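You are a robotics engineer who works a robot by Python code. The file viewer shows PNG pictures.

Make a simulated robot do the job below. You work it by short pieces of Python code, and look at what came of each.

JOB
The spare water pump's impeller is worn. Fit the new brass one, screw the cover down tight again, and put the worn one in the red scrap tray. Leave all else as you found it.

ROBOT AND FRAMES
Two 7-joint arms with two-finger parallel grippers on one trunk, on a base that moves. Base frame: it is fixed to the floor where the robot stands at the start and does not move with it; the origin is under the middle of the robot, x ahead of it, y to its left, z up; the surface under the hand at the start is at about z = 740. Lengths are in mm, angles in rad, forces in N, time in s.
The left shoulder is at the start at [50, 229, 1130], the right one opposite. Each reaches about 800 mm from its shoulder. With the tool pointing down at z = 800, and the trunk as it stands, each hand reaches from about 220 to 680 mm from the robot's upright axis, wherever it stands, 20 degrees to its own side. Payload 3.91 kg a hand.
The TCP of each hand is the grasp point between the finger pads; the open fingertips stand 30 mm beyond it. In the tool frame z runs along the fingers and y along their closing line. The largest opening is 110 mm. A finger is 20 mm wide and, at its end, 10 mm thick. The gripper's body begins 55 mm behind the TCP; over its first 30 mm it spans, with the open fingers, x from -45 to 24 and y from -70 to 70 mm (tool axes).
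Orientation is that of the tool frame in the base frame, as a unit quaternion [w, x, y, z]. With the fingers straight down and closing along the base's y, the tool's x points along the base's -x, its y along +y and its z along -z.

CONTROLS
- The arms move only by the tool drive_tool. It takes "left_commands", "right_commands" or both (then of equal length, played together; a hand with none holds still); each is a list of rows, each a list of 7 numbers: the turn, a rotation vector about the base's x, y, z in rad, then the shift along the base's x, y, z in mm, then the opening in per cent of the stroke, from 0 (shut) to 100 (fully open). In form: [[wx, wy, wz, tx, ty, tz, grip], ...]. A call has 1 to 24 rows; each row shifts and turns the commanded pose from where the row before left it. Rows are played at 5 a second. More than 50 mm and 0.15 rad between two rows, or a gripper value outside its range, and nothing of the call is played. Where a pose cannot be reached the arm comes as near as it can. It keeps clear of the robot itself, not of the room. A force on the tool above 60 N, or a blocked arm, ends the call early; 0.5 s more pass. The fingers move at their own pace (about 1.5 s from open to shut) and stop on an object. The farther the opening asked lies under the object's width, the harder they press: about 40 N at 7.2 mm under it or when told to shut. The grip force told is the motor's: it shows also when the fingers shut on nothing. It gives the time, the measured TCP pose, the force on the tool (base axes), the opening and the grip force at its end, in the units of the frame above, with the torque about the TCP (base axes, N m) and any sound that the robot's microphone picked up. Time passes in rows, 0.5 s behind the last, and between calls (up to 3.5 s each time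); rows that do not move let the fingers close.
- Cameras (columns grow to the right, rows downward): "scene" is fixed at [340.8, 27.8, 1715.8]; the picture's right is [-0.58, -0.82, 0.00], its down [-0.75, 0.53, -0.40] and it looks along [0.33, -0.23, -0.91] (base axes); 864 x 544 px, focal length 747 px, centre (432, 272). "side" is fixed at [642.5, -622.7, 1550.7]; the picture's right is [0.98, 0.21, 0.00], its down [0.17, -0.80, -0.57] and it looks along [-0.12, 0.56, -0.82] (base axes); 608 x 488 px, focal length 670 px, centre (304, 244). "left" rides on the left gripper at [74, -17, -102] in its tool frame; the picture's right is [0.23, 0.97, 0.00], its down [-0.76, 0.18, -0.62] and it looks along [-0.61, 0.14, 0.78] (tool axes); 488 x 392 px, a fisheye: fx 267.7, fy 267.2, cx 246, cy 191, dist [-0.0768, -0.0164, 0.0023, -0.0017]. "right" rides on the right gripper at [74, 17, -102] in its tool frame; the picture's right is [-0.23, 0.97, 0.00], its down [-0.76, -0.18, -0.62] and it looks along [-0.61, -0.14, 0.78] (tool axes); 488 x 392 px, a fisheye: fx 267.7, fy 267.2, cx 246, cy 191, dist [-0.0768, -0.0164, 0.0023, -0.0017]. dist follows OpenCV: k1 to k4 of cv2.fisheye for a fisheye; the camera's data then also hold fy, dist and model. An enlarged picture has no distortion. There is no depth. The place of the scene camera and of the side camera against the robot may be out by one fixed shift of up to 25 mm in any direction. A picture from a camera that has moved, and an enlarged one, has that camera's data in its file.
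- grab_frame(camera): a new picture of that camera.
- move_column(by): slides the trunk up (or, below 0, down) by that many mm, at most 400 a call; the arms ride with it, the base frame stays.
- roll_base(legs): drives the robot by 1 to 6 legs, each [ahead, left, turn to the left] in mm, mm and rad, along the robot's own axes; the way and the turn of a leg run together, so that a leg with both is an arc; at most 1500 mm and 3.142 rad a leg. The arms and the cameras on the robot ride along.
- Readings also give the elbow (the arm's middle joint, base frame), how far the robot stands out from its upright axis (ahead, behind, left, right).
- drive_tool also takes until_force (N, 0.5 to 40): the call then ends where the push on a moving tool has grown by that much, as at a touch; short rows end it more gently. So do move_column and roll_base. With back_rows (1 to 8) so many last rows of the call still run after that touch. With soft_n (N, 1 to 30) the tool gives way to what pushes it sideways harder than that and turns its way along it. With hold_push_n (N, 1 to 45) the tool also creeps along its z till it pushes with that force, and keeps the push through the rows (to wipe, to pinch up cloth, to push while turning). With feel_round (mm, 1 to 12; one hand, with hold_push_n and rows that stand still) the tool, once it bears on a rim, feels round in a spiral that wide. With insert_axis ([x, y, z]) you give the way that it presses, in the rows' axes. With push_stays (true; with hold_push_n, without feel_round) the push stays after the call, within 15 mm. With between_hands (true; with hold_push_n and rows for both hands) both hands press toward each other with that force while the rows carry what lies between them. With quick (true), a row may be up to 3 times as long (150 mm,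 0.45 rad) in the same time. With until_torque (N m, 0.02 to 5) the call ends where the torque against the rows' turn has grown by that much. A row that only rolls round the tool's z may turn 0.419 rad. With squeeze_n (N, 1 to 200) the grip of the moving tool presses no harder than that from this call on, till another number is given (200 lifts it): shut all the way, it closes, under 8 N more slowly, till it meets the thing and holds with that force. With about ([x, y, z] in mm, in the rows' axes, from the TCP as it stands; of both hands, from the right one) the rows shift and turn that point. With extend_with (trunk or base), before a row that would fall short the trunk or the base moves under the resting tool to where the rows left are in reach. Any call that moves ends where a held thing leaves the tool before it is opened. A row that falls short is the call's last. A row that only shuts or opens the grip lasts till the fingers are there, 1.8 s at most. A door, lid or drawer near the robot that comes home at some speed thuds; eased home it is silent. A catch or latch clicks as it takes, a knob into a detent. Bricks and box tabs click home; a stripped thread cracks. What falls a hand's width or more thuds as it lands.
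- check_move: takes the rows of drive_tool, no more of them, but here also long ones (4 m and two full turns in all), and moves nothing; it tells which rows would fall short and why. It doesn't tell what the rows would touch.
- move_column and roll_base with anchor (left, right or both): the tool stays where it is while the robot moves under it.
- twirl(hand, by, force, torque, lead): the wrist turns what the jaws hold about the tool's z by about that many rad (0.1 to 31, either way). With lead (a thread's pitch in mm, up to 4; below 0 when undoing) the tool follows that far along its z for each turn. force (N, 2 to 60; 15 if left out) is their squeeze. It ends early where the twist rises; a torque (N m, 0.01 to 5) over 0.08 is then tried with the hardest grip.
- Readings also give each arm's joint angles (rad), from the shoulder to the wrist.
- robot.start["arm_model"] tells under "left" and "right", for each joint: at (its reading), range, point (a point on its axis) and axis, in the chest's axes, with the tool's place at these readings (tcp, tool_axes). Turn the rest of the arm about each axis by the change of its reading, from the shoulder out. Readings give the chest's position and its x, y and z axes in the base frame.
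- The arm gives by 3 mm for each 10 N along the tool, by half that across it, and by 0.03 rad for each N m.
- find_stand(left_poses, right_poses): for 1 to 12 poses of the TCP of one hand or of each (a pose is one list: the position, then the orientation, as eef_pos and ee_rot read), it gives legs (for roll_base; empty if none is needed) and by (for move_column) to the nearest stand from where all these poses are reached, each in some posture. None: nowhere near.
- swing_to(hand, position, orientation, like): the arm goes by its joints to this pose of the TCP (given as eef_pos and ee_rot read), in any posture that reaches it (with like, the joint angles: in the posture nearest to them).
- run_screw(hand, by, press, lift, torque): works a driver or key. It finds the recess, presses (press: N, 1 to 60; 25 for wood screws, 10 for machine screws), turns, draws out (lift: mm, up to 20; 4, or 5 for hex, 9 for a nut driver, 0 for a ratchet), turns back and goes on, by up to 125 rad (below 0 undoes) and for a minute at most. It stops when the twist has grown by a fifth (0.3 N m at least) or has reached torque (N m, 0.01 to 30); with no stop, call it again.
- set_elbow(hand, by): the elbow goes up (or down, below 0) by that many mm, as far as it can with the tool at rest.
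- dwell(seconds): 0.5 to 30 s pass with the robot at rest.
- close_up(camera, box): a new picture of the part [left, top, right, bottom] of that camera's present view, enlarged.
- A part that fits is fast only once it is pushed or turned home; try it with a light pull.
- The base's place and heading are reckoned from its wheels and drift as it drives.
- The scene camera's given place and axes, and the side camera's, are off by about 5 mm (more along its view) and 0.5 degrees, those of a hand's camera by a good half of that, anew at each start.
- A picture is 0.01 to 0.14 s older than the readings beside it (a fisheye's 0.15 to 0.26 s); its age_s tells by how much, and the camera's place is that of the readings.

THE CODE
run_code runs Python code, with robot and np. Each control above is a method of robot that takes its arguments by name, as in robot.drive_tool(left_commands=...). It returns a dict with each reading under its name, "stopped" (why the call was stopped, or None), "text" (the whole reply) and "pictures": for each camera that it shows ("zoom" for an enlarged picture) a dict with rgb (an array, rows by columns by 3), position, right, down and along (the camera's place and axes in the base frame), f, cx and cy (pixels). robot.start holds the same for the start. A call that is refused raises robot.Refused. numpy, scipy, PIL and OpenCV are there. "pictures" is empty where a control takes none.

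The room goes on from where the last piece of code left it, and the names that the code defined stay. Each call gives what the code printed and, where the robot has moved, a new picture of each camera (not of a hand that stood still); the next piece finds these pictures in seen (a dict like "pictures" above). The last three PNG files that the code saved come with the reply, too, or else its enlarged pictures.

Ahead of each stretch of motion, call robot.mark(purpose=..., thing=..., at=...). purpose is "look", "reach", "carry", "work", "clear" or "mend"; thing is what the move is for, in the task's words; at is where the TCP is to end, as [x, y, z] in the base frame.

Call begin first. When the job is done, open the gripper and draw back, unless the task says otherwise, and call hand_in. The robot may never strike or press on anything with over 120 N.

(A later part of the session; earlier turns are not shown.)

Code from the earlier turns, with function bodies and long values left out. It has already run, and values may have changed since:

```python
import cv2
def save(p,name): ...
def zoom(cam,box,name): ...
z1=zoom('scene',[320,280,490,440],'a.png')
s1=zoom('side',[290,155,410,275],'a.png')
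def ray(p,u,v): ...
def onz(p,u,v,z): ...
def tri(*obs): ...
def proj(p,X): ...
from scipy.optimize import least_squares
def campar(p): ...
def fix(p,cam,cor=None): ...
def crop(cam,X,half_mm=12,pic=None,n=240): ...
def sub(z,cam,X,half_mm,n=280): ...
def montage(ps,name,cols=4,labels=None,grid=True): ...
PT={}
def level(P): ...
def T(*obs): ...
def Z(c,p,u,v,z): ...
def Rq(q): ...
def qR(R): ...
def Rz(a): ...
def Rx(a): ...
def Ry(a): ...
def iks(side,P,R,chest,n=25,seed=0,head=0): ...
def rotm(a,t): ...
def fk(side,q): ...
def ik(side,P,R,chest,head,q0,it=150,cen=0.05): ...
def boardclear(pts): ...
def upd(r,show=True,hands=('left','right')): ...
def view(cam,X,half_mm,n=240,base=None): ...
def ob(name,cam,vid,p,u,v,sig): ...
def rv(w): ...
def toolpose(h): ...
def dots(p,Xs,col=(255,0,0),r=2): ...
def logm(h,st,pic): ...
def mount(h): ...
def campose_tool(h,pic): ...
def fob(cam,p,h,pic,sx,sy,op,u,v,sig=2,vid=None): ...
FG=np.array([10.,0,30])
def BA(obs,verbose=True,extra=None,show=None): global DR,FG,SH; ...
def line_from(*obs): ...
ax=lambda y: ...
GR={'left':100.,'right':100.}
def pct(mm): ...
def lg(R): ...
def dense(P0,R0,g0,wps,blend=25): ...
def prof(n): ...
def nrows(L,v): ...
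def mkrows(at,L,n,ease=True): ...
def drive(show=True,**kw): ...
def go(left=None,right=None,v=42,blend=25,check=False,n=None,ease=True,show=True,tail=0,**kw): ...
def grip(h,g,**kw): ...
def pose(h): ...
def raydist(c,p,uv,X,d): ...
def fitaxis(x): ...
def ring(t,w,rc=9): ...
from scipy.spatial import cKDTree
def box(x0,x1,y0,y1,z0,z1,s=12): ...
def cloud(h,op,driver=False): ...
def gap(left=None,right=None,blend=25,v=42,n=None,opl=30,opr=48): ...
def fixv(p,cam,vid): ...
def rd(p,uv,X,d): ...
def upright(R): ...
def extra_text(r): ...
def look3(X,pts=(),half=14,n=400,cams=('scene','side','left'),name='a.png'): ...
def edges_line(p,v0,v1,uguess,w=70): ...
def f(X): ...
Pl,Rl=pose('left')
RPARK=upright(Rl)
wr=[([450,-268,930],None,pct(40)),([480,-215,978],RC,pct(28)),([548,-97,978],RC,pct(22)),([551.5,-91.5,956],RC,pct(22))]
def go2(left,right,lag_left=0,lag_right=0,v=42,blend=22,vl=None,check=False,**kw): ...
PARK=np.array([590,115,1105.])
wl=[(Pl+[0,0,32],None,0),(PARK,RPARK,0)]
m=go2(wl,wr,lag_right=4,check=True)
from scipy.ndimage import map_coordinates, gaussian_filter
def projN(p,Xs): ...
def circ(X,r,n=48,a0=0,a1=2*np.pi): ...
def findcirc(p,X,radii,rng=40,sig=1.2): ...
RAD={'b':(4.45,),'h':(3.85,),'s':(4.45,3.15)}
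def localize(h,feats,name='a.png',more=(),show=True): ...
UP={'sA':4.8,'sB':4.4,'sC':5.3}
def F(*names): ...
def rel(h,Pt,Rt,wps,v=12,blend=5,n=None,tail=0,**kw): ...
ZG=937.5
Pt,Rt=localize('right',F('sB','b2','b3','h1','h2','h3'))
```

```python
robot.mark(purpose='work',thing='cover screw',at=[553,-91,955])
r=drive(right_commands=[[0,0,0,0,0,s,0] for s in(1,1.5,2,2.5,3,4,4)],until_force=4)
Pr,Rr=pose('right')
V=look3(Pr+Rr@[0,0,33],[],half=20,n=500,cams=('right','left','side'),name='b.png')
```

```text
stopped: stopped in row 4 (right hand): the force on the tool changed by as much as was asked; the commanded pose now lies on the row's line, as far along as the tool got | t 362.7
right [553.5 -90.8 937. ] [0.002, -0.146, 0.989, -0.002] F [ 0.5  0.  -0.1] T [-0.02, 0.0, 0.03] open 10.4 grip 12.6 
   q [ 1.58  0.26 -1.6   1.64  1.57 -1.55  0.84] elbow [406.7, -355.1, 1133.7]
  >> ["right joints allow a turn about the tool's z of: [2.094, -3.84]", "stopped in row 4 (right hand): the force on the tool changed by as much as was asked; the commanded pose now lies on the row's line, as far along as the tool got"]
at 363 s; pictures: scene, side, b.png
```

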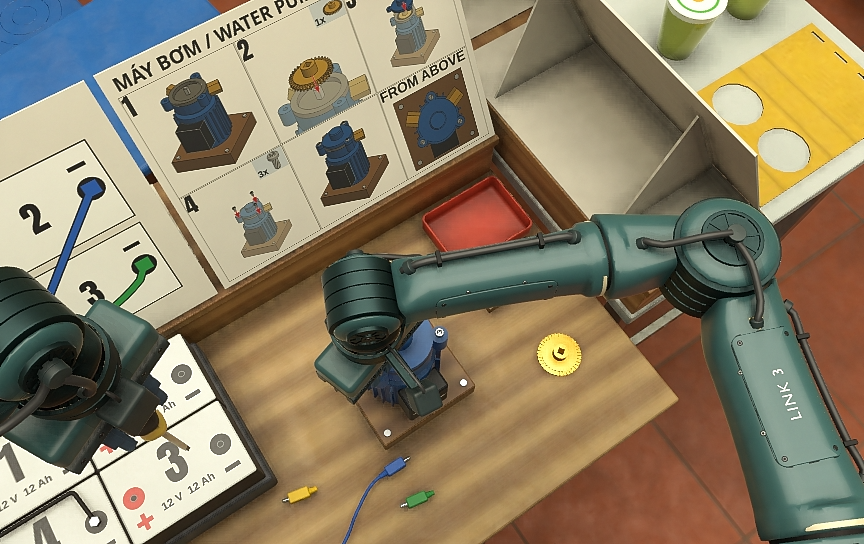

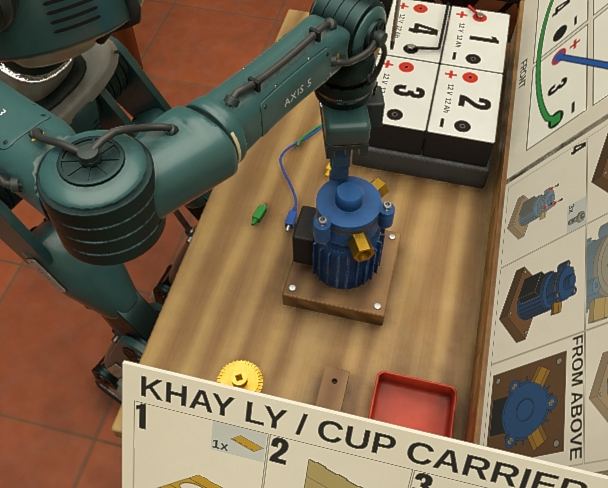

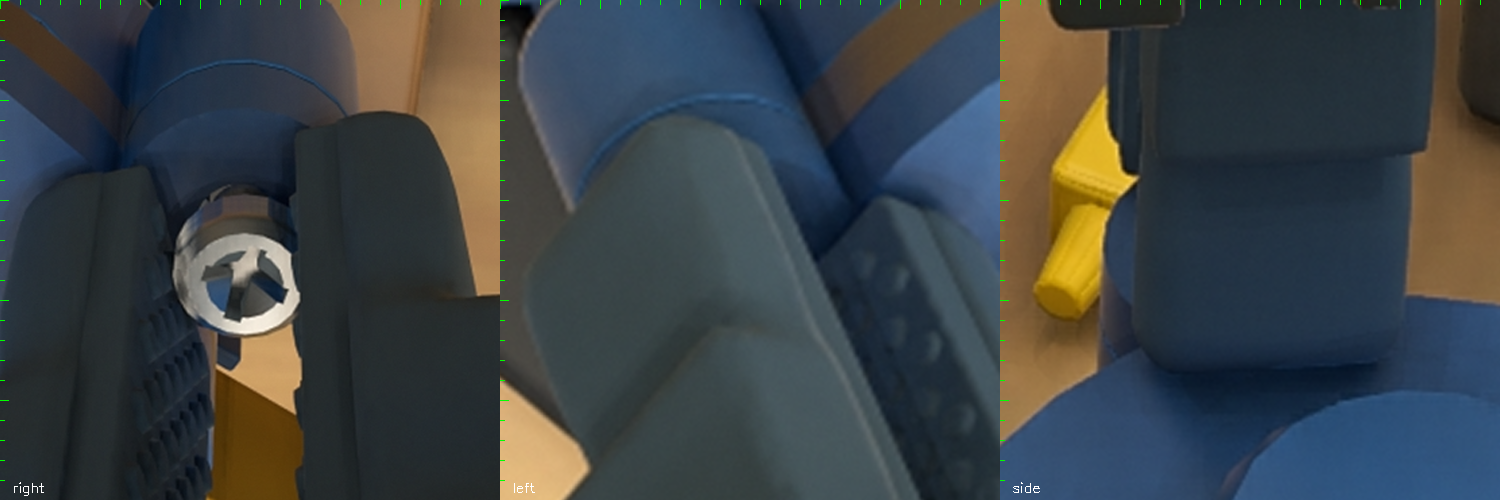

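```python
Pt,Rt=localize('right',F('sB','b2','b3','h1','h2','h3'),name='c.png')
d=np.array([551.47,-91.46,ZG])-Pt; w=np.cross(Rt[:,2],[0,0,-1.])
r=drive(right_commands=[[0,0,0,0,0,0,pct(16)],[*w,*d,pct(16)]],show=False)
r=robot.twirl(hand='right',by=-7,force=12,lead=-1); upd(r,True,('right',)); print(extra_text(r))
Pr,Rr=pose('right')
V=look3(Pr+Rr@[0,0,30],[],half=20,n=500,cams=('right','left','side'),name='b.png')
```

```text
true [553.51 -90.62 937.87] z [   4.21   -4.4  -999.98] minus reading [0.46 0.23 0.41] rot [-1.03 -0.61  1.53] sd [0.24 0.18 0.32] 
 res mm [0.04, -0.01, -0.05, 0.03, 0.04, 0.0, -0.09, -0.04, 0.01, 0.01, 0.04, 0.02]
stopped: it has come off its thread and is still held | t 372.4
right [553.2 -91.1 942.8] [0.0, 0.949, 0.317, 0.001] F [0.3 0.  0.5] T [-0.01, 0.0, -0.02] open 10.0 grip 12.7 
   q [ 1.53  0.27 -1.52  1.65  1.54 -1.61 -2.65] elbow [405.3, -354.7, 1120.4]
['fingers rolled: -3.491', 'strokes: 2', 'stopped: it has come off its thread and is still held']
at 372 s; pictures: scene, right, side, c.png, b.png
```

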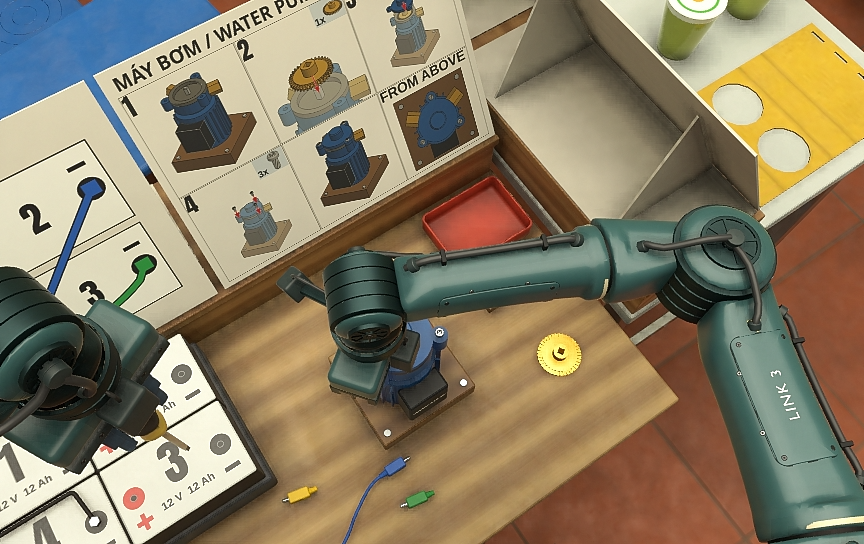

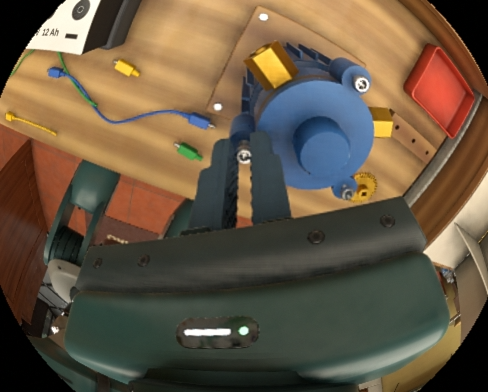

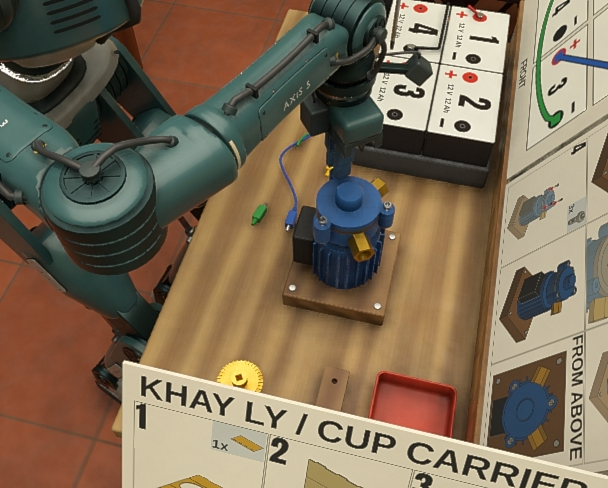

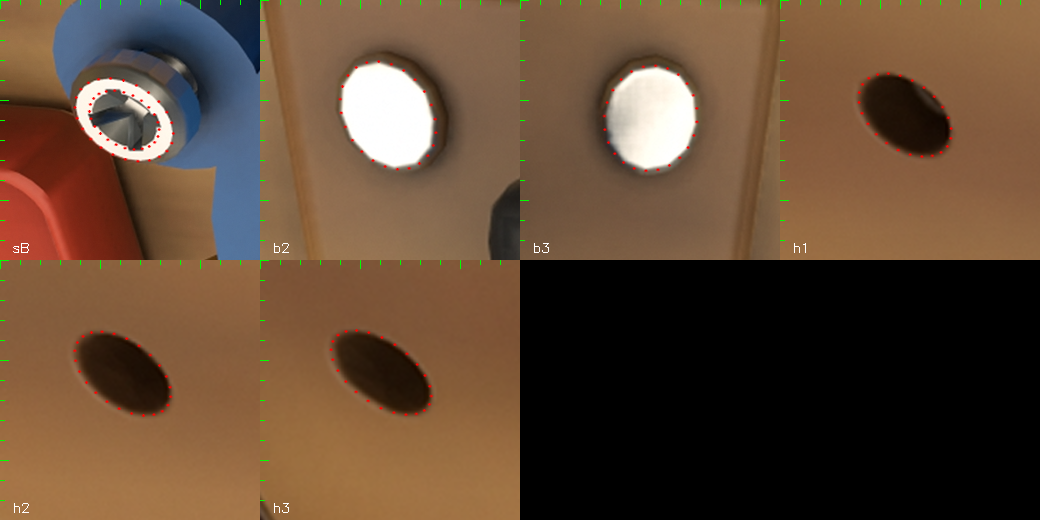

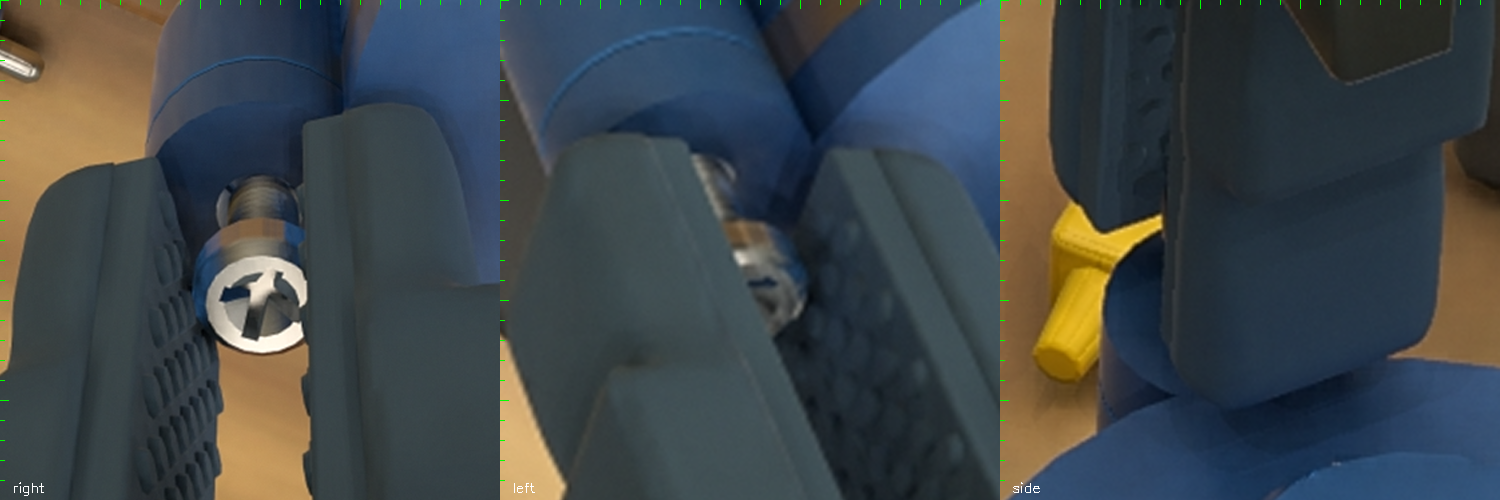

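```python
Pt,Rt=localize('right',F('sA','b1','b3','h2','h3'),name='c.png')
robot.mark(purpose='carry',thing='cover screw',at=[553,-91,938.5])
r=drive(right_commands=[[0,0,0,0,0,-s,0] for s in(1.2,1.2,1,.7,.6,.6,.6,.6,.6,.6)]+[[0,0,0,0,0,0.8,0],[0,0,0,0,0,0.8,0],[0,0,0,0,0,0,0],[0,0,0,0,0,0,0]],until_force=1.8,back_rows=4)
Pr,Rr=pose('right')
V=look3(Pr+Rr@[0,0,30],[],half=20,n=500,cams=('right','left'),name='b.png')
```

```text
true [551.64 -91.37 942.77] z [    1.09     2.24 -1000.  ] minus reading [-1.45  0.48 -0.32] rot [ 1.74  1.31 -2.19] sd [0.19 0.18 0.29] 
 res mm [0.01, 0.01, -0.0, 0.04, -0.03, -0.05, -0.03, -0.01, 0.02, 0.01]
stopped: None | t 375.3
right [552.5 -91.5 939.8] [0.0, 0.949, 0.317, 0.001] F [-0.1  0.8 -0.5] T [-0.03, -0.02, 0.0] open 10.0 grip 11.9 
   q [ 1.53  0.27 -1.52  1.65  1.53 -1.6  -2.65] elbow [406.7, -355.8, 1120.6]
  >> ["right joints allow a turn about the tool's z of: [5.76, -0.349]", 'a touch in row 7; it went on from row 11']
at 375 s; pictures: scene, side, c.png, b.png
```

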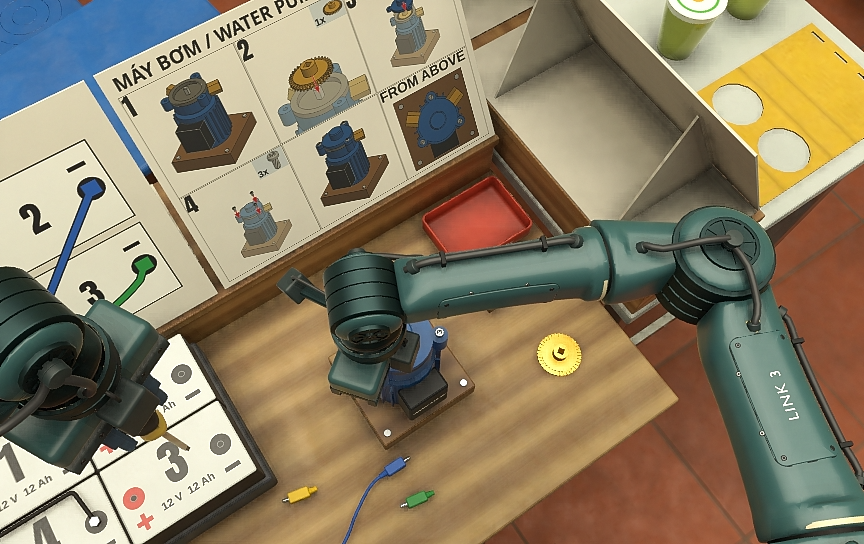

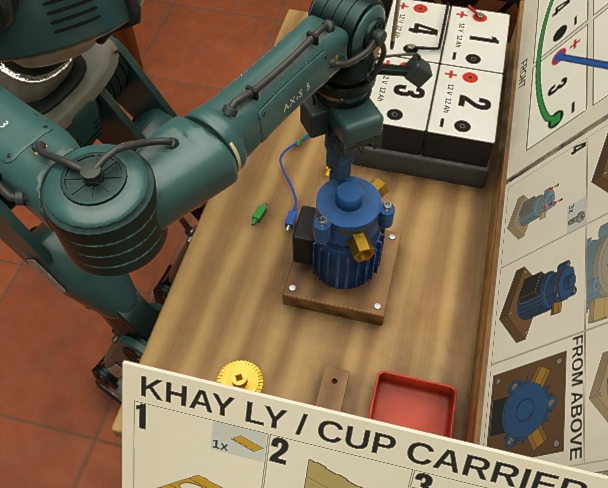

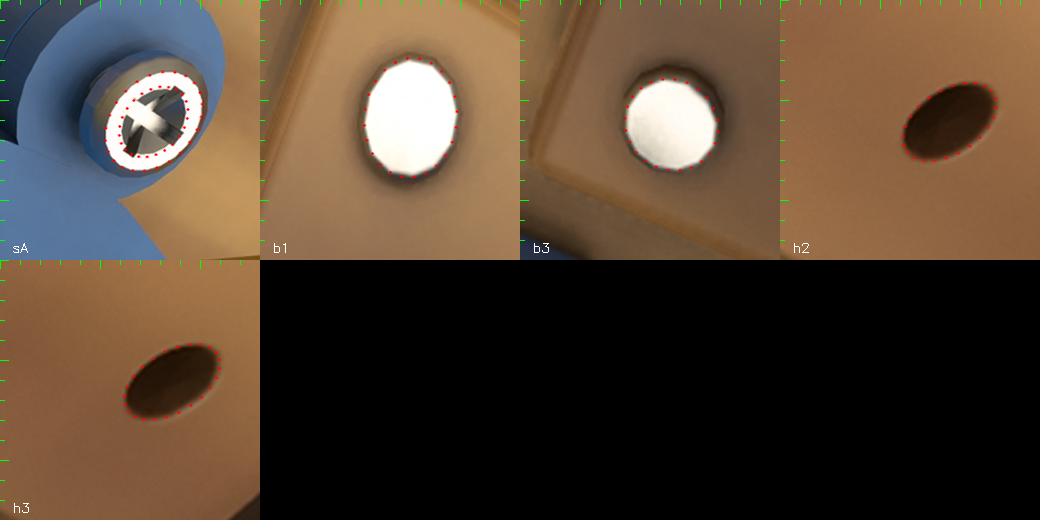

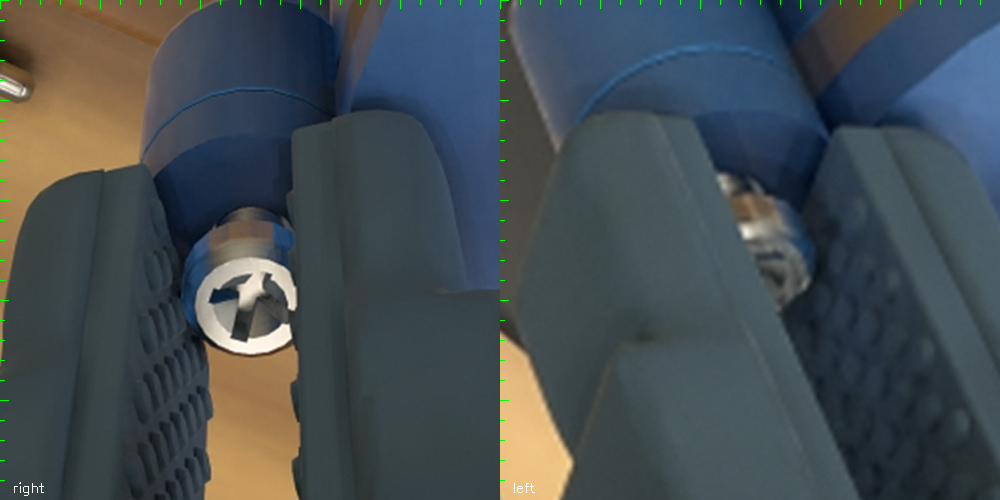

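```python
def yaw(R): return float(np.arctan2(-R[1,0],-R[0,0]))
def travel(h,P0,R0,pts,dyaw,g,n,y0=0.0,y1=1.0,blend=10,**kw):
    """upright travel through points, rolling by dyaw between the shares y0..y1 of the rows"""
    at,L=dense(P0,R0,GR[h],[(p,None,g) for p in pts],blend); rows=mkrows(at,L,n)
    i0,i1=int(round(y0*n)),int(round(y1*n)); w=prof(i1-i0)*dyaw
    for k,i in enumerate(range(i0,i1)): rows[i][2]=float(w[k])
    lv=np.cross(R0[:,2],[0,0,-1.]); rows[0][0]+=lv[0]; rows[0][1]+=lv[1]
    for r_ in rows: r_[6]=g
    q=max(np.linalg.norm(r_[:3]) for r_ in rows)>0.149
    return drive(**{h+'_commands':rows},**({'quick':True} if q else {}),**kw)
robot.mark(purpose='clear',thing='cover screw',at=[552,-91,965])
r=grip('right',pct(19),show=False)
Pr,Rr=pose('right')
robot.mark(purpose='reach',thing='cover screw',at=[620.9,-134,ZG])
r=travel('right',Pr,Rr,[Pr+[0,0,28],[620.9,-134,968],[620.9,-134,952]],0.3-(yaw(Rr)%(2*np.pi)),pct(19),15,0.13,0.93)
V=look3(PT['sC']+[0,0,3],[PT['sC']+[0,0,k] for k in(0,2,4,6)],cams=('side','left'),name='b.png')
UP['sC']=5.8
Pt,Rt=localize('right',F('sA','sB','sC','b1','h1','h2','h3'))
```

```text
stopped: None | t 379.2
right [ 622.4 -133.4  953. ] [-0.001, -0.152, 0.988, 0.0] F [ 0.8 -0.3  0.9] T [0.01, -0.01, 0.0] open 19.0 grip 0.0 
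   q [ 1.54  0.24 -1.5   1.34  1.53 -1.63  0.55] elbow [408.8, -346.4, 1125.6]
  >> ["right joints allow a turn about the tool's z of: [2.443, -3.491]"]
true [ 622.58 -132.7   952.97] z [  -9.24   -4.84 -999.95] minus reading [0.57 0.64 0.37] rot [-5.26  5.87  2.62] sd [0.21 0.19 0.4 ] 
 res mm [-0.25, 0.23, 0.1, -0.24, 0.22, 0.19, -0.11, -3.53, -0.03, 0.33, 0.06, 0.11, 0.0, -0.18]
at 379 s; pictures: scene, right, side, b.png, a.png
```

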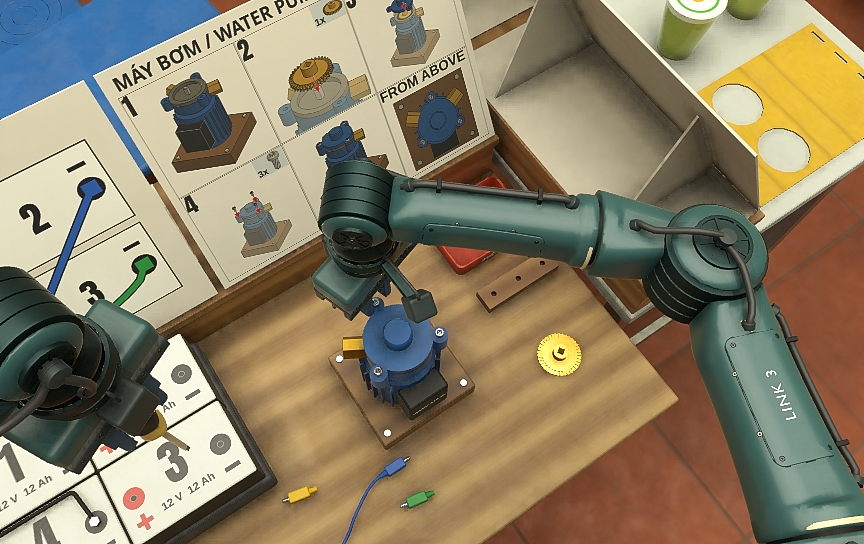

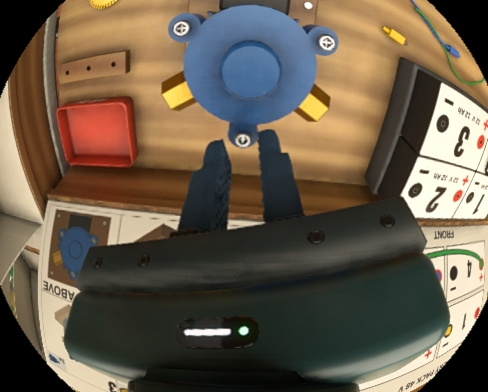

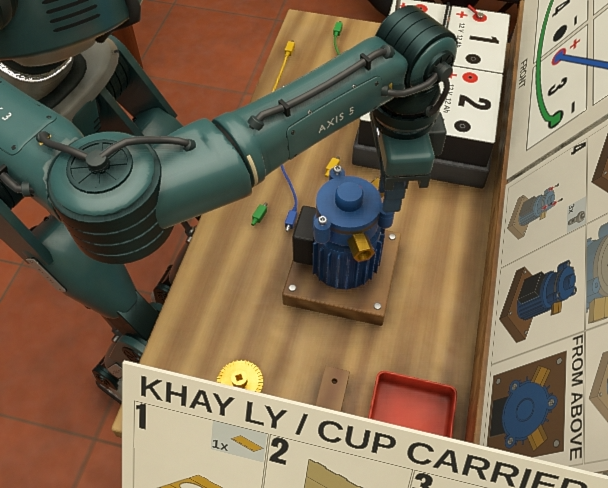

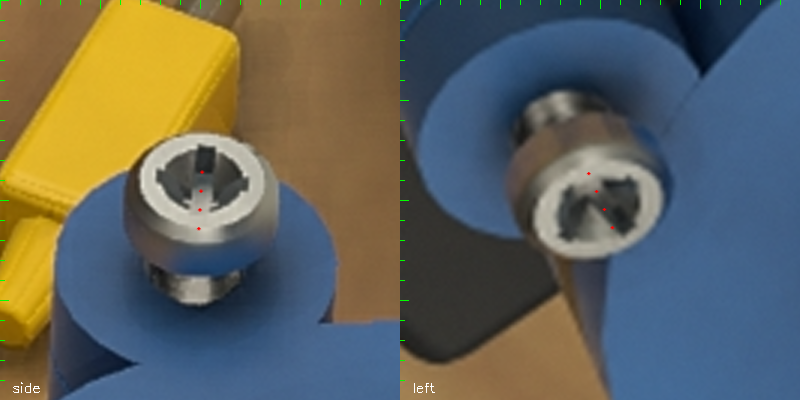

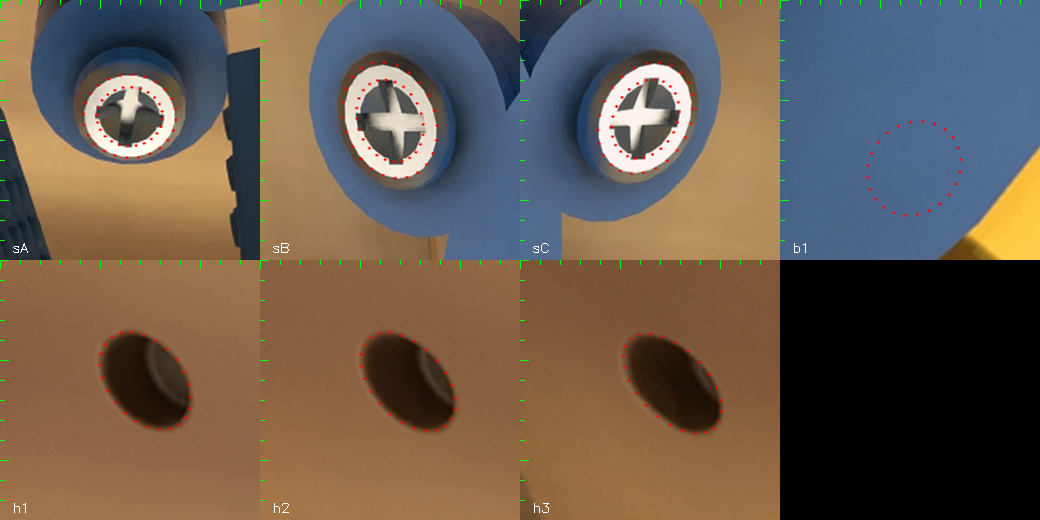

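```python
UP['sC']=5.35
Pt,Rt=localize('right',F('sA','sB','sC','b3','h1','h2','h3'))
tgt=np.array([*PT['sA'][:2],937.1])
r=rel('right',Pt,Rt,[(tgt,upright(Rt),pct(18))],v=8)
Pt,Rt=localize('right',F('sA','sB','sC','h1','h2','h3')); print(Pt+Rt@[0,0,26]-PT['sA'])
```

```text
true [ 622.23 -133.    953.46] z [  -1.96   -3.85 -999.99] minus reading [0.22 0.34 0.86] rot [-4.29 -1.43 -2.31] sd [0.14 0.14 0.27] 
 res mm [0.0, 0.08, 0.03, -0.01, 0.07, -0.04, -0.08, 0.02, -0.09, -0.0, 0.01, -0.01, 0.05, -0.03]
stopped: None | t 380.4
right [ 621.  -134.2  935.7] [0.002, -0.152, 0.988, 0.002] F [0.9 0.7 1.2] T [0.02, 0.01, 0.0] open 19.0 grip 0.2 
   q [ 1.51  0.25 -1.51  1.36  1.5  -1.6   0.55] elbow [406.7, -354.2, 1116.6]
  >> ["right joints allow a turn about the tool's z of: [2.443, -3.491]"]
true [ 620.77 -134.32  936.85] z [   -1.27    -2.69 -1000.  ] minus reading [0.17 0.88 1.04] rot [-9.34  5.77 -0.68] sd [0.14 0.15 0.32] 
 res mm [0.07, -0.01, 0.02, 0.1, 0.02, -0.02, -0.17, -0.07, -0.02, 0.02, 0.08, 0.0]
[-0.12 -0.42  1.96]
at 380 s; pictures: scene, right, side, a.png
```

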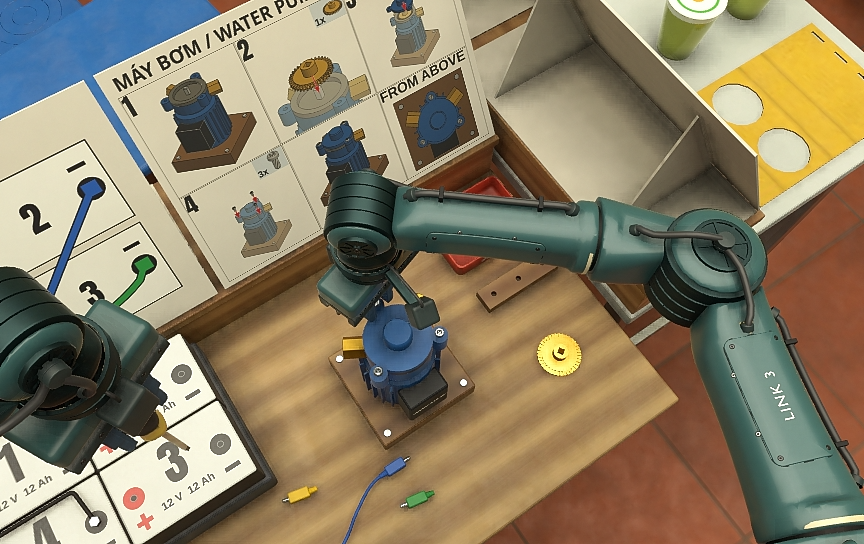

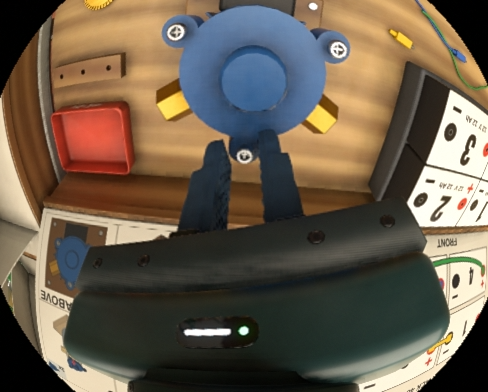

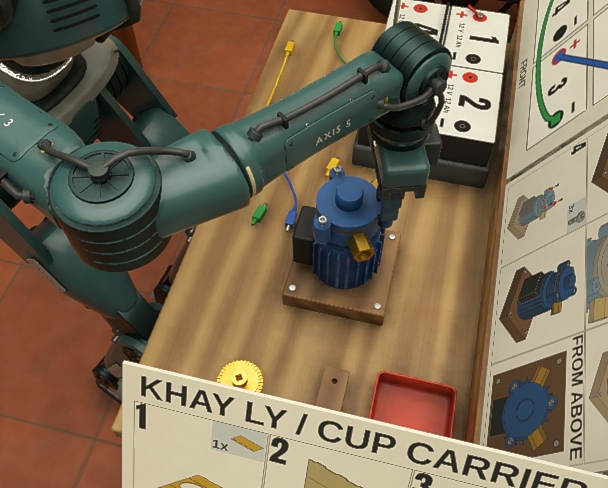

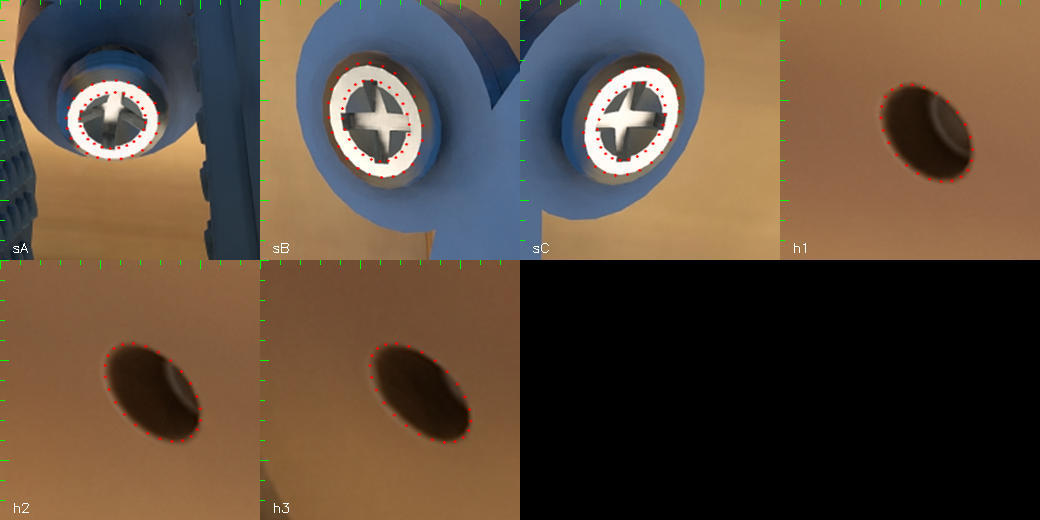

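```python
robot.mark(purpose='work',thing='cover screw',at=[620.9,-134,942])
r=robot.twirl(hand='right',by=-14,force=12,lead=-1); upd(r,True,('right',)); print(extra_text(r))
Pr,Rr=pose('right')
V=look3(Pr+Rr@[0,0,30],[],half=20,n=500,cams=('right','side'),name='b.png')
```

```text
stopped: it has come off its thread and is still held | t 400.6
right [ 620.9 -133.6  942.5] [0.0, 0.988, 0.153, -0.003] F [ 0.2 -0.6  0.3] T [-0.01, 0.02, -0.02] open 10.0 grip 10.0 
   q [ 1.44  0.23 -1.37  1.34  1.41 -1.71 -2.61] elbow [408.5, -343.7, 1094.8]
['fingers rolled: -6.283', 'strokes: 3', 'stopped: it has come off its thread and is still held']
at 401 s; pictures: scene, right, side, b.png
```

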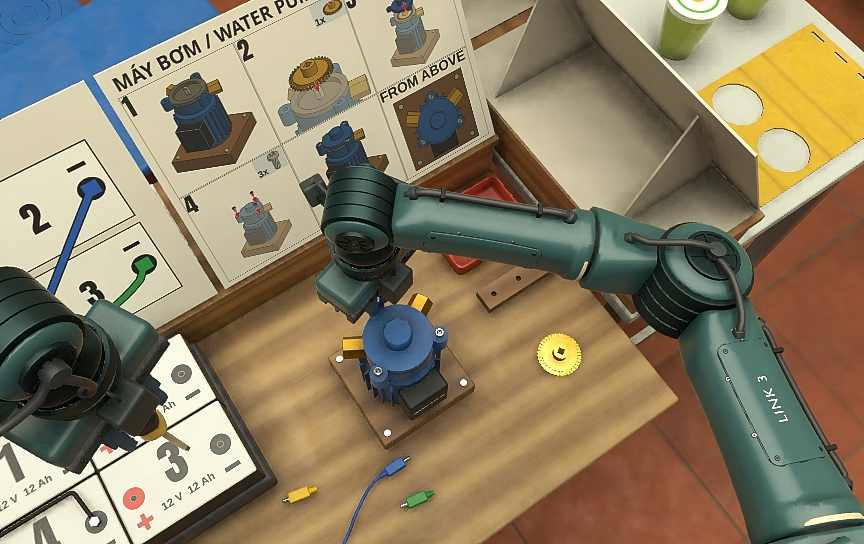

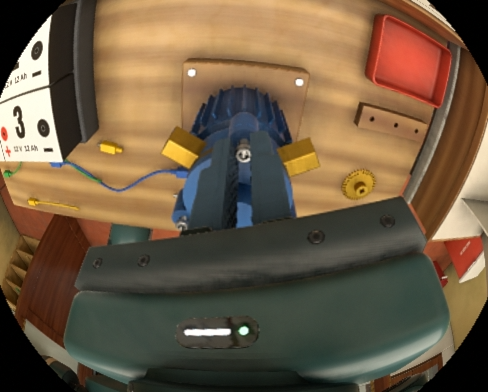

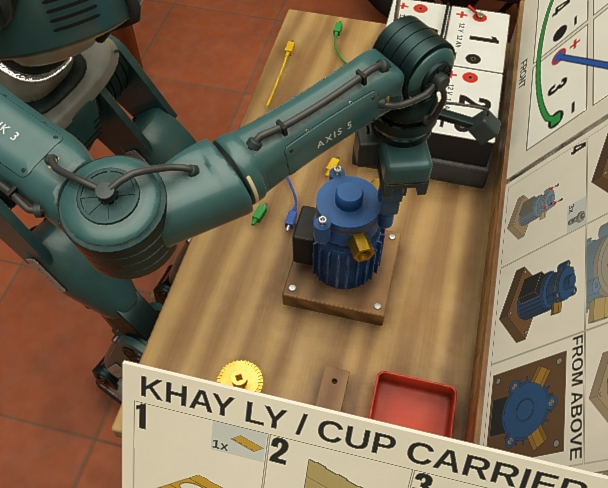

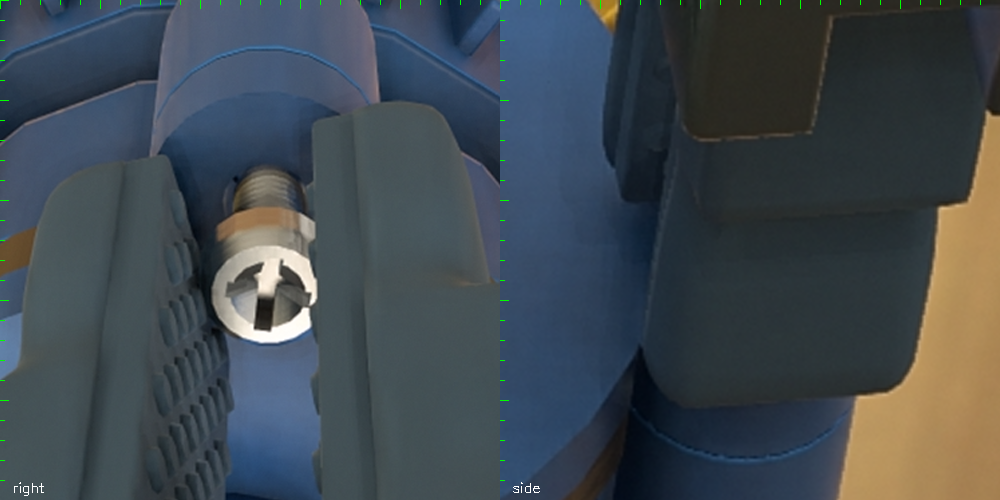

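```python
robot.mark(purpose='carry',thing='cover screw',at=[620.9,-134,938.7])
GR['right']=0
r=drive(right_commands=[[0,0,0,0,0,-2,0],[0,0,0,0,0,-1.8,0],[0,0,0,0,0,0,0],[0,0,0,0,0,0,pct(19)]])
Pr,Rr=pose('right')
robot.mark(purpose='reach',thing='cover screw',at=[549.2,-172.9,936.8])
r=travel('right',Pr,Rr,[Pr+[0,0,28],[549.2,-172.9,968],[549.2,-172.9,950]],0.1-(yaw(Rr)%(2*np.pi)),pct(19),15,0.13,0.93)
UP['sA']=5.35
V=look3(PT['sA']+[0,0,3],[PT['sA']+[0,0,k] for k in(0,2,4,6)],cams=('side','left'),name='b.png')
Pt,Rt=localize('right',F('sB','sC','b2','b3','h1','h2','h3'))
```

```text
stopped: None | t 401.7
right [ 621.  -133.8  938.9] [0.0, 0.988, 0.153, -0.003] F [ 1.  -0.4  0.3] T [0.02, -0.01, -0.03] open 18.7 grip 0.1 
   q [ 1.43  0.23 -1.38  1.34  1.4  -1.7  -2.61] elbow [410.1, -343.5, 1094.0]
  >> ["right joints allow a turn about the tool's z of: [5.76, -0.349]"]
stopped: None | t 405.2
right [ 549.7 -172.9  948.7] [0.001, -0.048, 0.999, 0.0] F [ 0.1 -0.3 -0.5] T [-0.01, -0.01, 0.03] open 18.7 grip 0.1 
   q [ 1.4   0.47 -1.33  1.74  1.44 -1.75  0.89] elbow [368.4, -407.0, 1090.0]
  >> ["right joints allow a turn about the tool's z of: [2.094, -3.84]"]
true [ 549.91 -173.55  949.81] z [    1.64    -1.07 -1000.  ] minus reading [ 0.6  -1.06  0.98] rot [-2.89  0.04 -3.83] sd [0.25 0.2  0.26] 
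 res mm [0.01, 0.0, 0.16, 0.01, -0.17, 0.07, -0.04, 0.05, -0.06, 0.01, -0.0, -0.06, 0.08, -0.05]
at 405 s; pictures: scene, right, side, b.png, a.png
```

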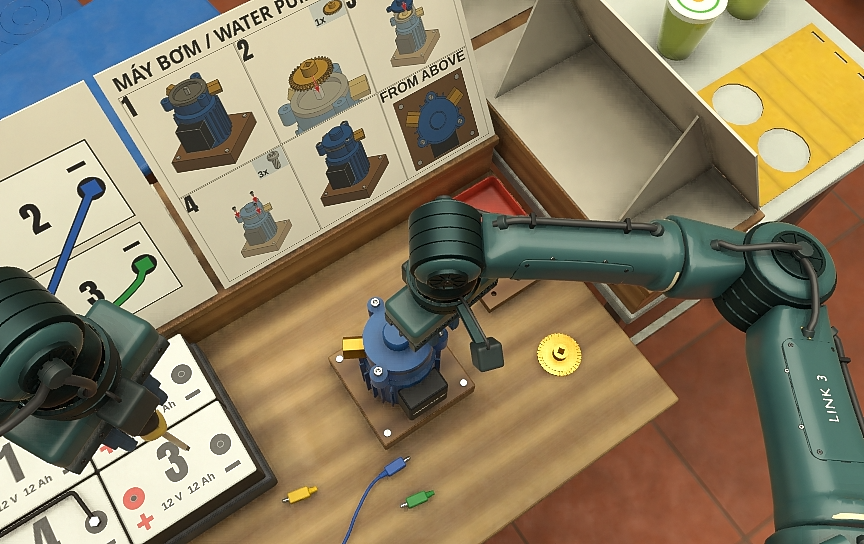

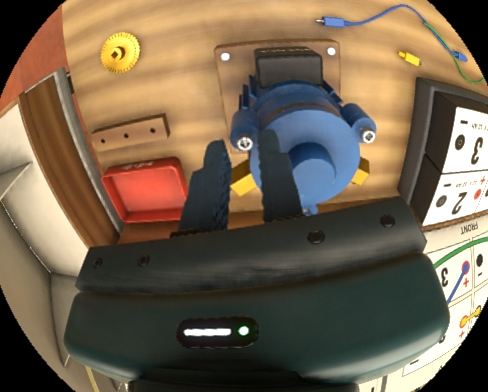

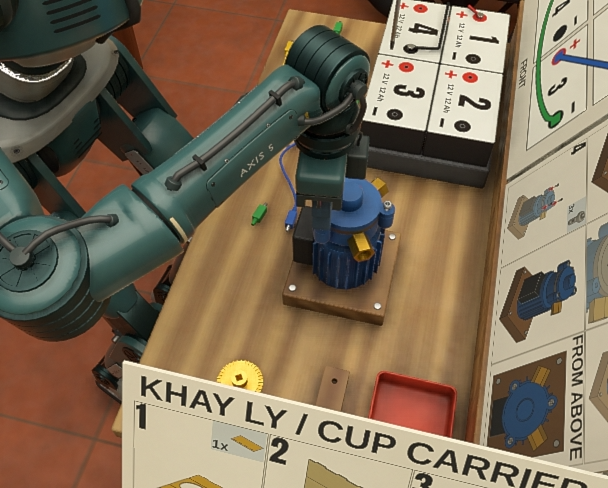

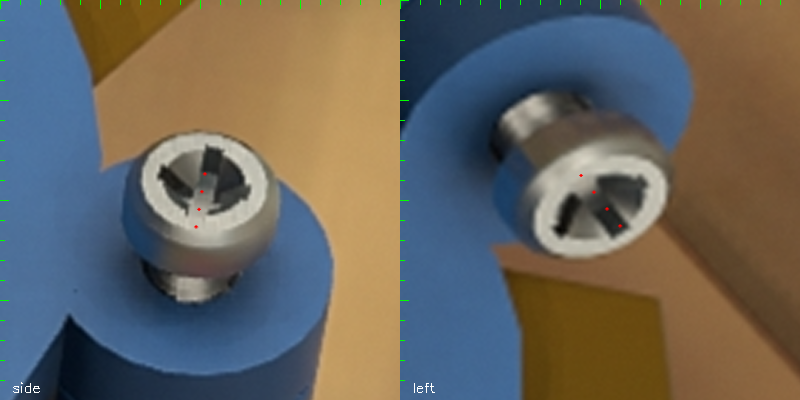

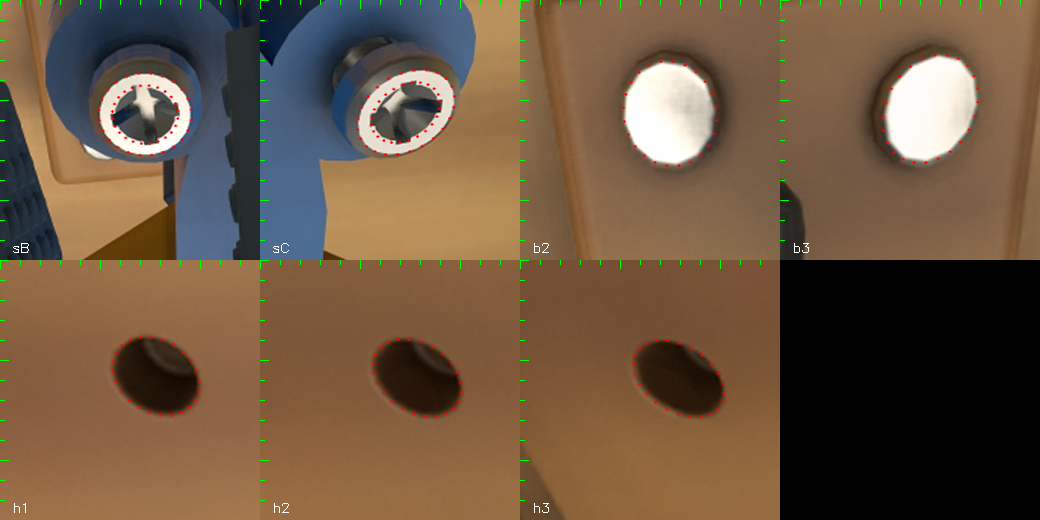

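```python
tgt=np.array([*PT['sB'][:2],937.0])
r=rel('right',Pt,Rt,[(tgt,upright(Rt),pct(19))],v=8,show=False)
Pt,Rt=localize('right',F('sB','sC','b2','b3','h1','h2','h3')); e=Pt+Rt@[0,0,26]-PT['sB']; print(e)
if np.hypot(*e[:2])<1.3 and 936.2<Pt[2]<938.5:
    robot.mark(purpose='work',thing='cover screw',at=[549.2,-172.9,942])
    r=robot.twirl(hand='right',by=-16,force=12,lead=-1); upd(r,True,('right',)); print(extra_text(r))
    Pr,Rr=pose('right')
    V=look3(Pr+Rr@[0,0,30],[],half=20,n=500,cams=('right','side'),name='b.png')
```

```text
true [ 549.12 -173.1   936.82] z [    0.47    -1.31 -1000.  ] minus reading [ 0.42 -0.37  0.12] rot [-4.14  1.9  -2.18] sd [0.24 0.19 0.26] 
 res mm [0.06, 0.01, 0.18, 0.02, -0.15, 0.11, -0.12, 0.01, -0.06, -0.01, 0.0, -0.07, 0.09, -0.07]
[-0.05 -0.26  1.88]
stopped: it has come off its thread and is still held | t 426.2
right [ 548.7 -172.8  942.6] [-0.001, 0.975, 0.224, -0.002] F [-1.  -0.4  0.2] T [0.0, -0.01, 0.02] open 10.0 grip 9.9 
   q [ 1.38  0.47 -1.33  1.73  1.43 -1.74 -2.61] elbow [369.1, -408.8, 1083.1]
['fingers rolled: -6.632', 'strokes: 3', 'stopped: it has come off its thread and is still held']
at 426 s; pictures: scene, right, side, a.png, b.png
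```

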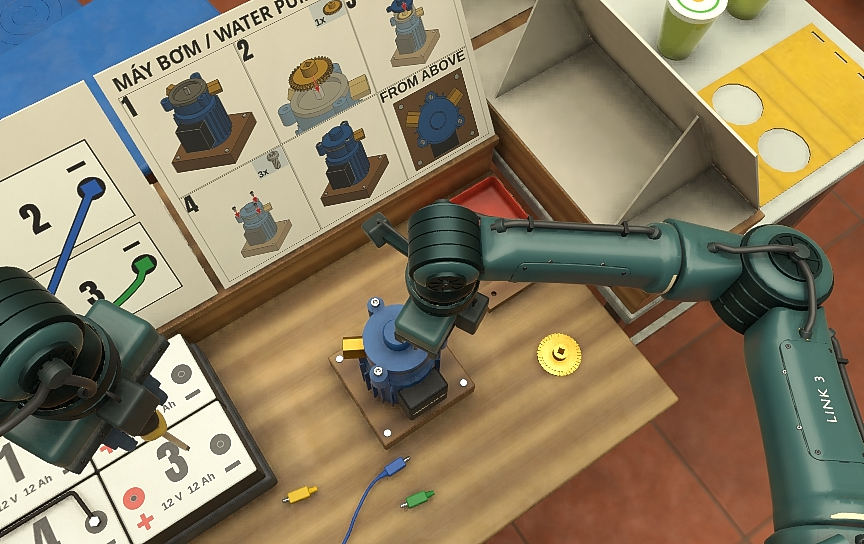

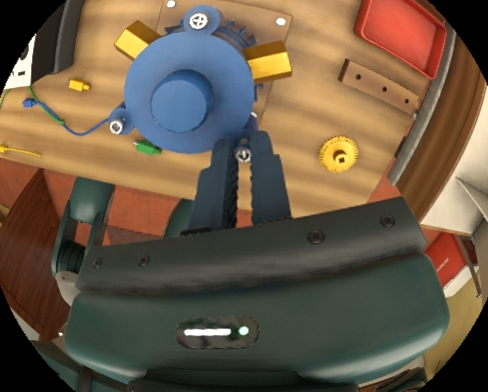

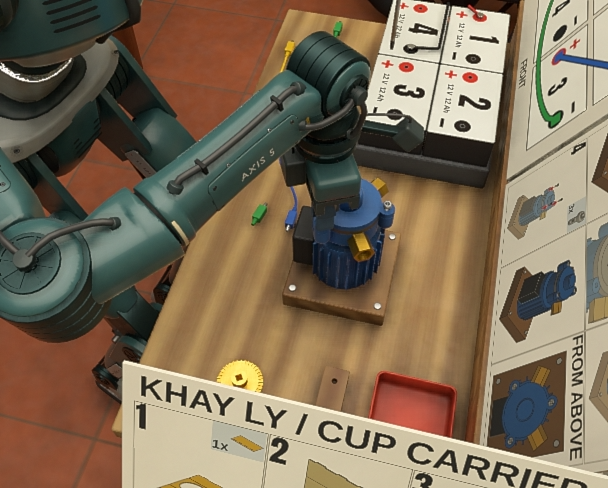

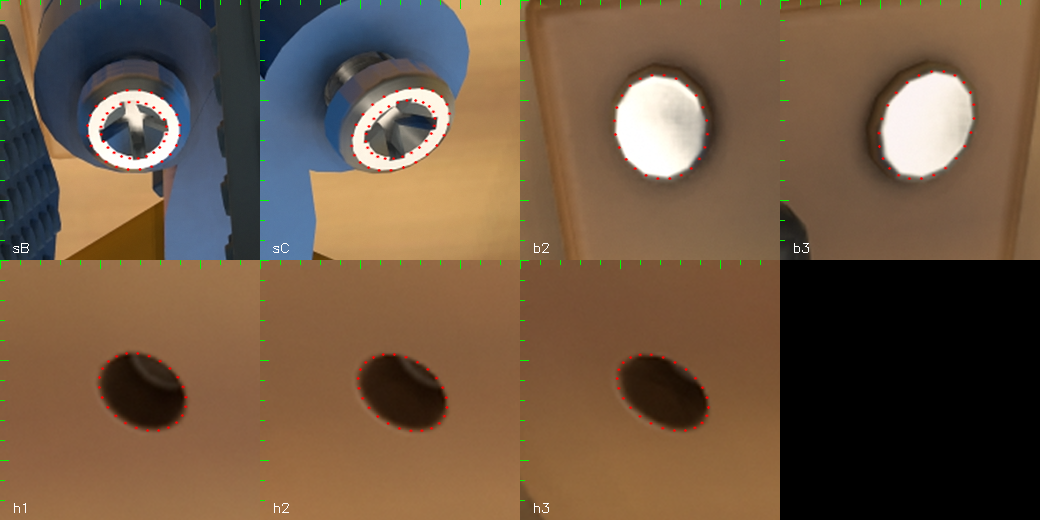

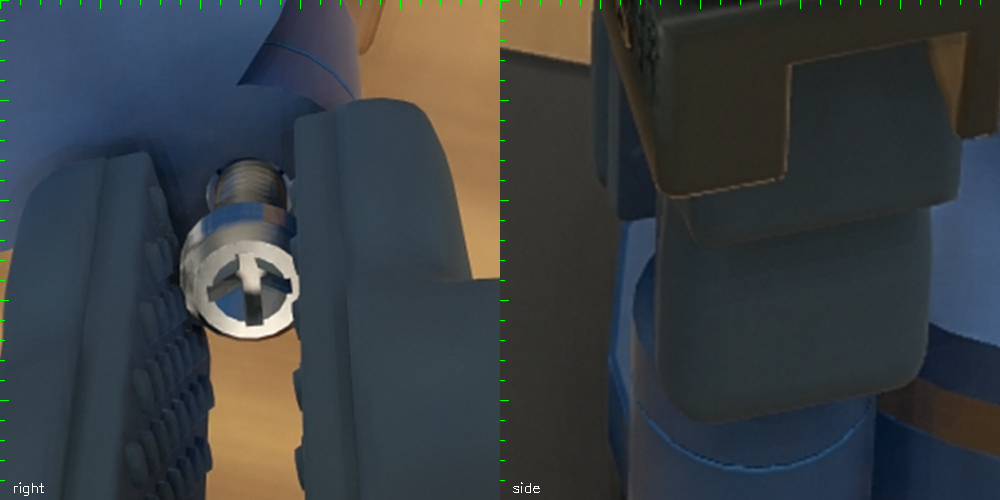

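```python
CEN=(PT['sA']+PT['sB']+PT['sC'])/3; print(CEN,[np.hypot(*(PT[s]-CEN)[:2]) for s in('sA','sB','sC')],[np.degrees(np.arctan2(*(PT[s]-CEN)[1::-1])) for s in('sA','sB','sC')])
print('knob top',T(('scene',z1,406,176),('side',s1,301,148)),np.linalg.norm(Z('scene',z1,360,176,924)-Z('scene',z1,452,176,924)),np.linalg.norm(Z('scene',z1,355,190,915)-Z('scene',z1,459,190,915)))
robot.mark(purpose='carry',thing='cover screw',at=[549.2,-172.9,938.7])
GR['right']=0
r=drive(right_commands=[[0,0,0,0,0,-2,0],[0,0,0,0,0,-1.8,0],[0,0,0,0,0,0,0],[0,0,0,0,0,0,pct(19)]],show=False)
Pr,Rr=pose('right')
robot.mark(purpose='reach',thing='pump cover',at=[*CEN[:2],938.5])
at,L=dense(Pr,Rr,GR['right'],[(Pr+[0,0,27],None,pct(19)),([*CEN[:2],967],None,pct(48)),([*CEN[:2],960],None,pct(48))],8); rows=mkrows(at,L,15)
w=prof(12)*(0.0-(yaw(Rr)%(2*np.pi)))
for k in range(12): rows[3+k][2]=float(w[k])
print(np.array(rows)[:,2:].round(2).tolist())
r=drive(right_commands=rows,quick=True)
UP['sB']=5.35
Pt,Rt=localize('right',F('sB','sC','b3','h1','h2','h3'))
V=look3([*CEN[:2],915],list(circ([*CEN[:2],924],15,12)),half=35,n=500,cams=('right','side'),name='b.png')
```

```text
[ 573.84 -132.77  908.93] [np.float64(47.04255951376218), np.float64(47.08266381240392), np.float64(46.97674305234803)] [np.float64(-1.4593174727570644), np.float64(-121.58001086033644), np.float64(118.43794957358034)]
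knob top (array([ 573.55, -132.74,  923.36]), array([0.27, 0.27])) 29.970497562385237 34.18826514937132
[[0.0, 0.0, 0.0, 1.87, 17.27], [0.0, 0.0, 0.0, 4.2, 17.27], [0.0, 0.0, 0.0, 6.07, 17.27], [-0.11, 0.0, 0.0, 6.07, 17.27], [-0.25, 0.63, 1.04, 5.86, 17.94], [-0.37, 2.59, 4.26, 3.13, 20.67], [-0.37, 3.14, 5.17, 0.45, 23.98], [-0.37, 3.15, 5.18, 0.33, 27.29], [-0.37, 3.15, 5.18, 0.33, 30.61], [-0.37, 3.15, 5.18, 0.33, 33.93], [-0.37, 3.15, 5.18, 0.33, 37.25], [-0.37, 3.15, 5.18, 0.33, 40.57], [-0.37, 2.78, 4.57, -1.59, 43.5], [-0.22, 0.13, 0.22, -3.71, 43.64], [-0.08, 0.0, 0.0, -1.4, 43.64]]
stopped: None | t 430.8
right [ 574.5 -132.2  960.1] [0.001, -0.001, 1.0, -0.001] F [-0.3  0.5  0.2] T [-0.02, 0.0, -0.01] open 47.9 grip 0.1 
   q [ 1.42  0.31 -1.32  1.58  1.43 -1.77  0.99] elbow [396.6, -368.8, 1092.7]
  >> ["right joints allow a turn about the tool's z of: [2.094, -4.014]"]
true [ 574.93 -131.67  961.31] z [   -0.04    -2.48 -1000.  ] minus reading [-0.14 -0.14  1.  ] rot [-2.48 -0.25  1.11] sd [0.2  0.16 0.32] 
 res mm [-0.02, -0.0, 0.04, -0.01, -0.03, -0.01, -0.04, 0.08, 0.01, 0.01, 0.02, -0.06]
at 431 s; pictures: scene, right, side, a.png, b.png
```

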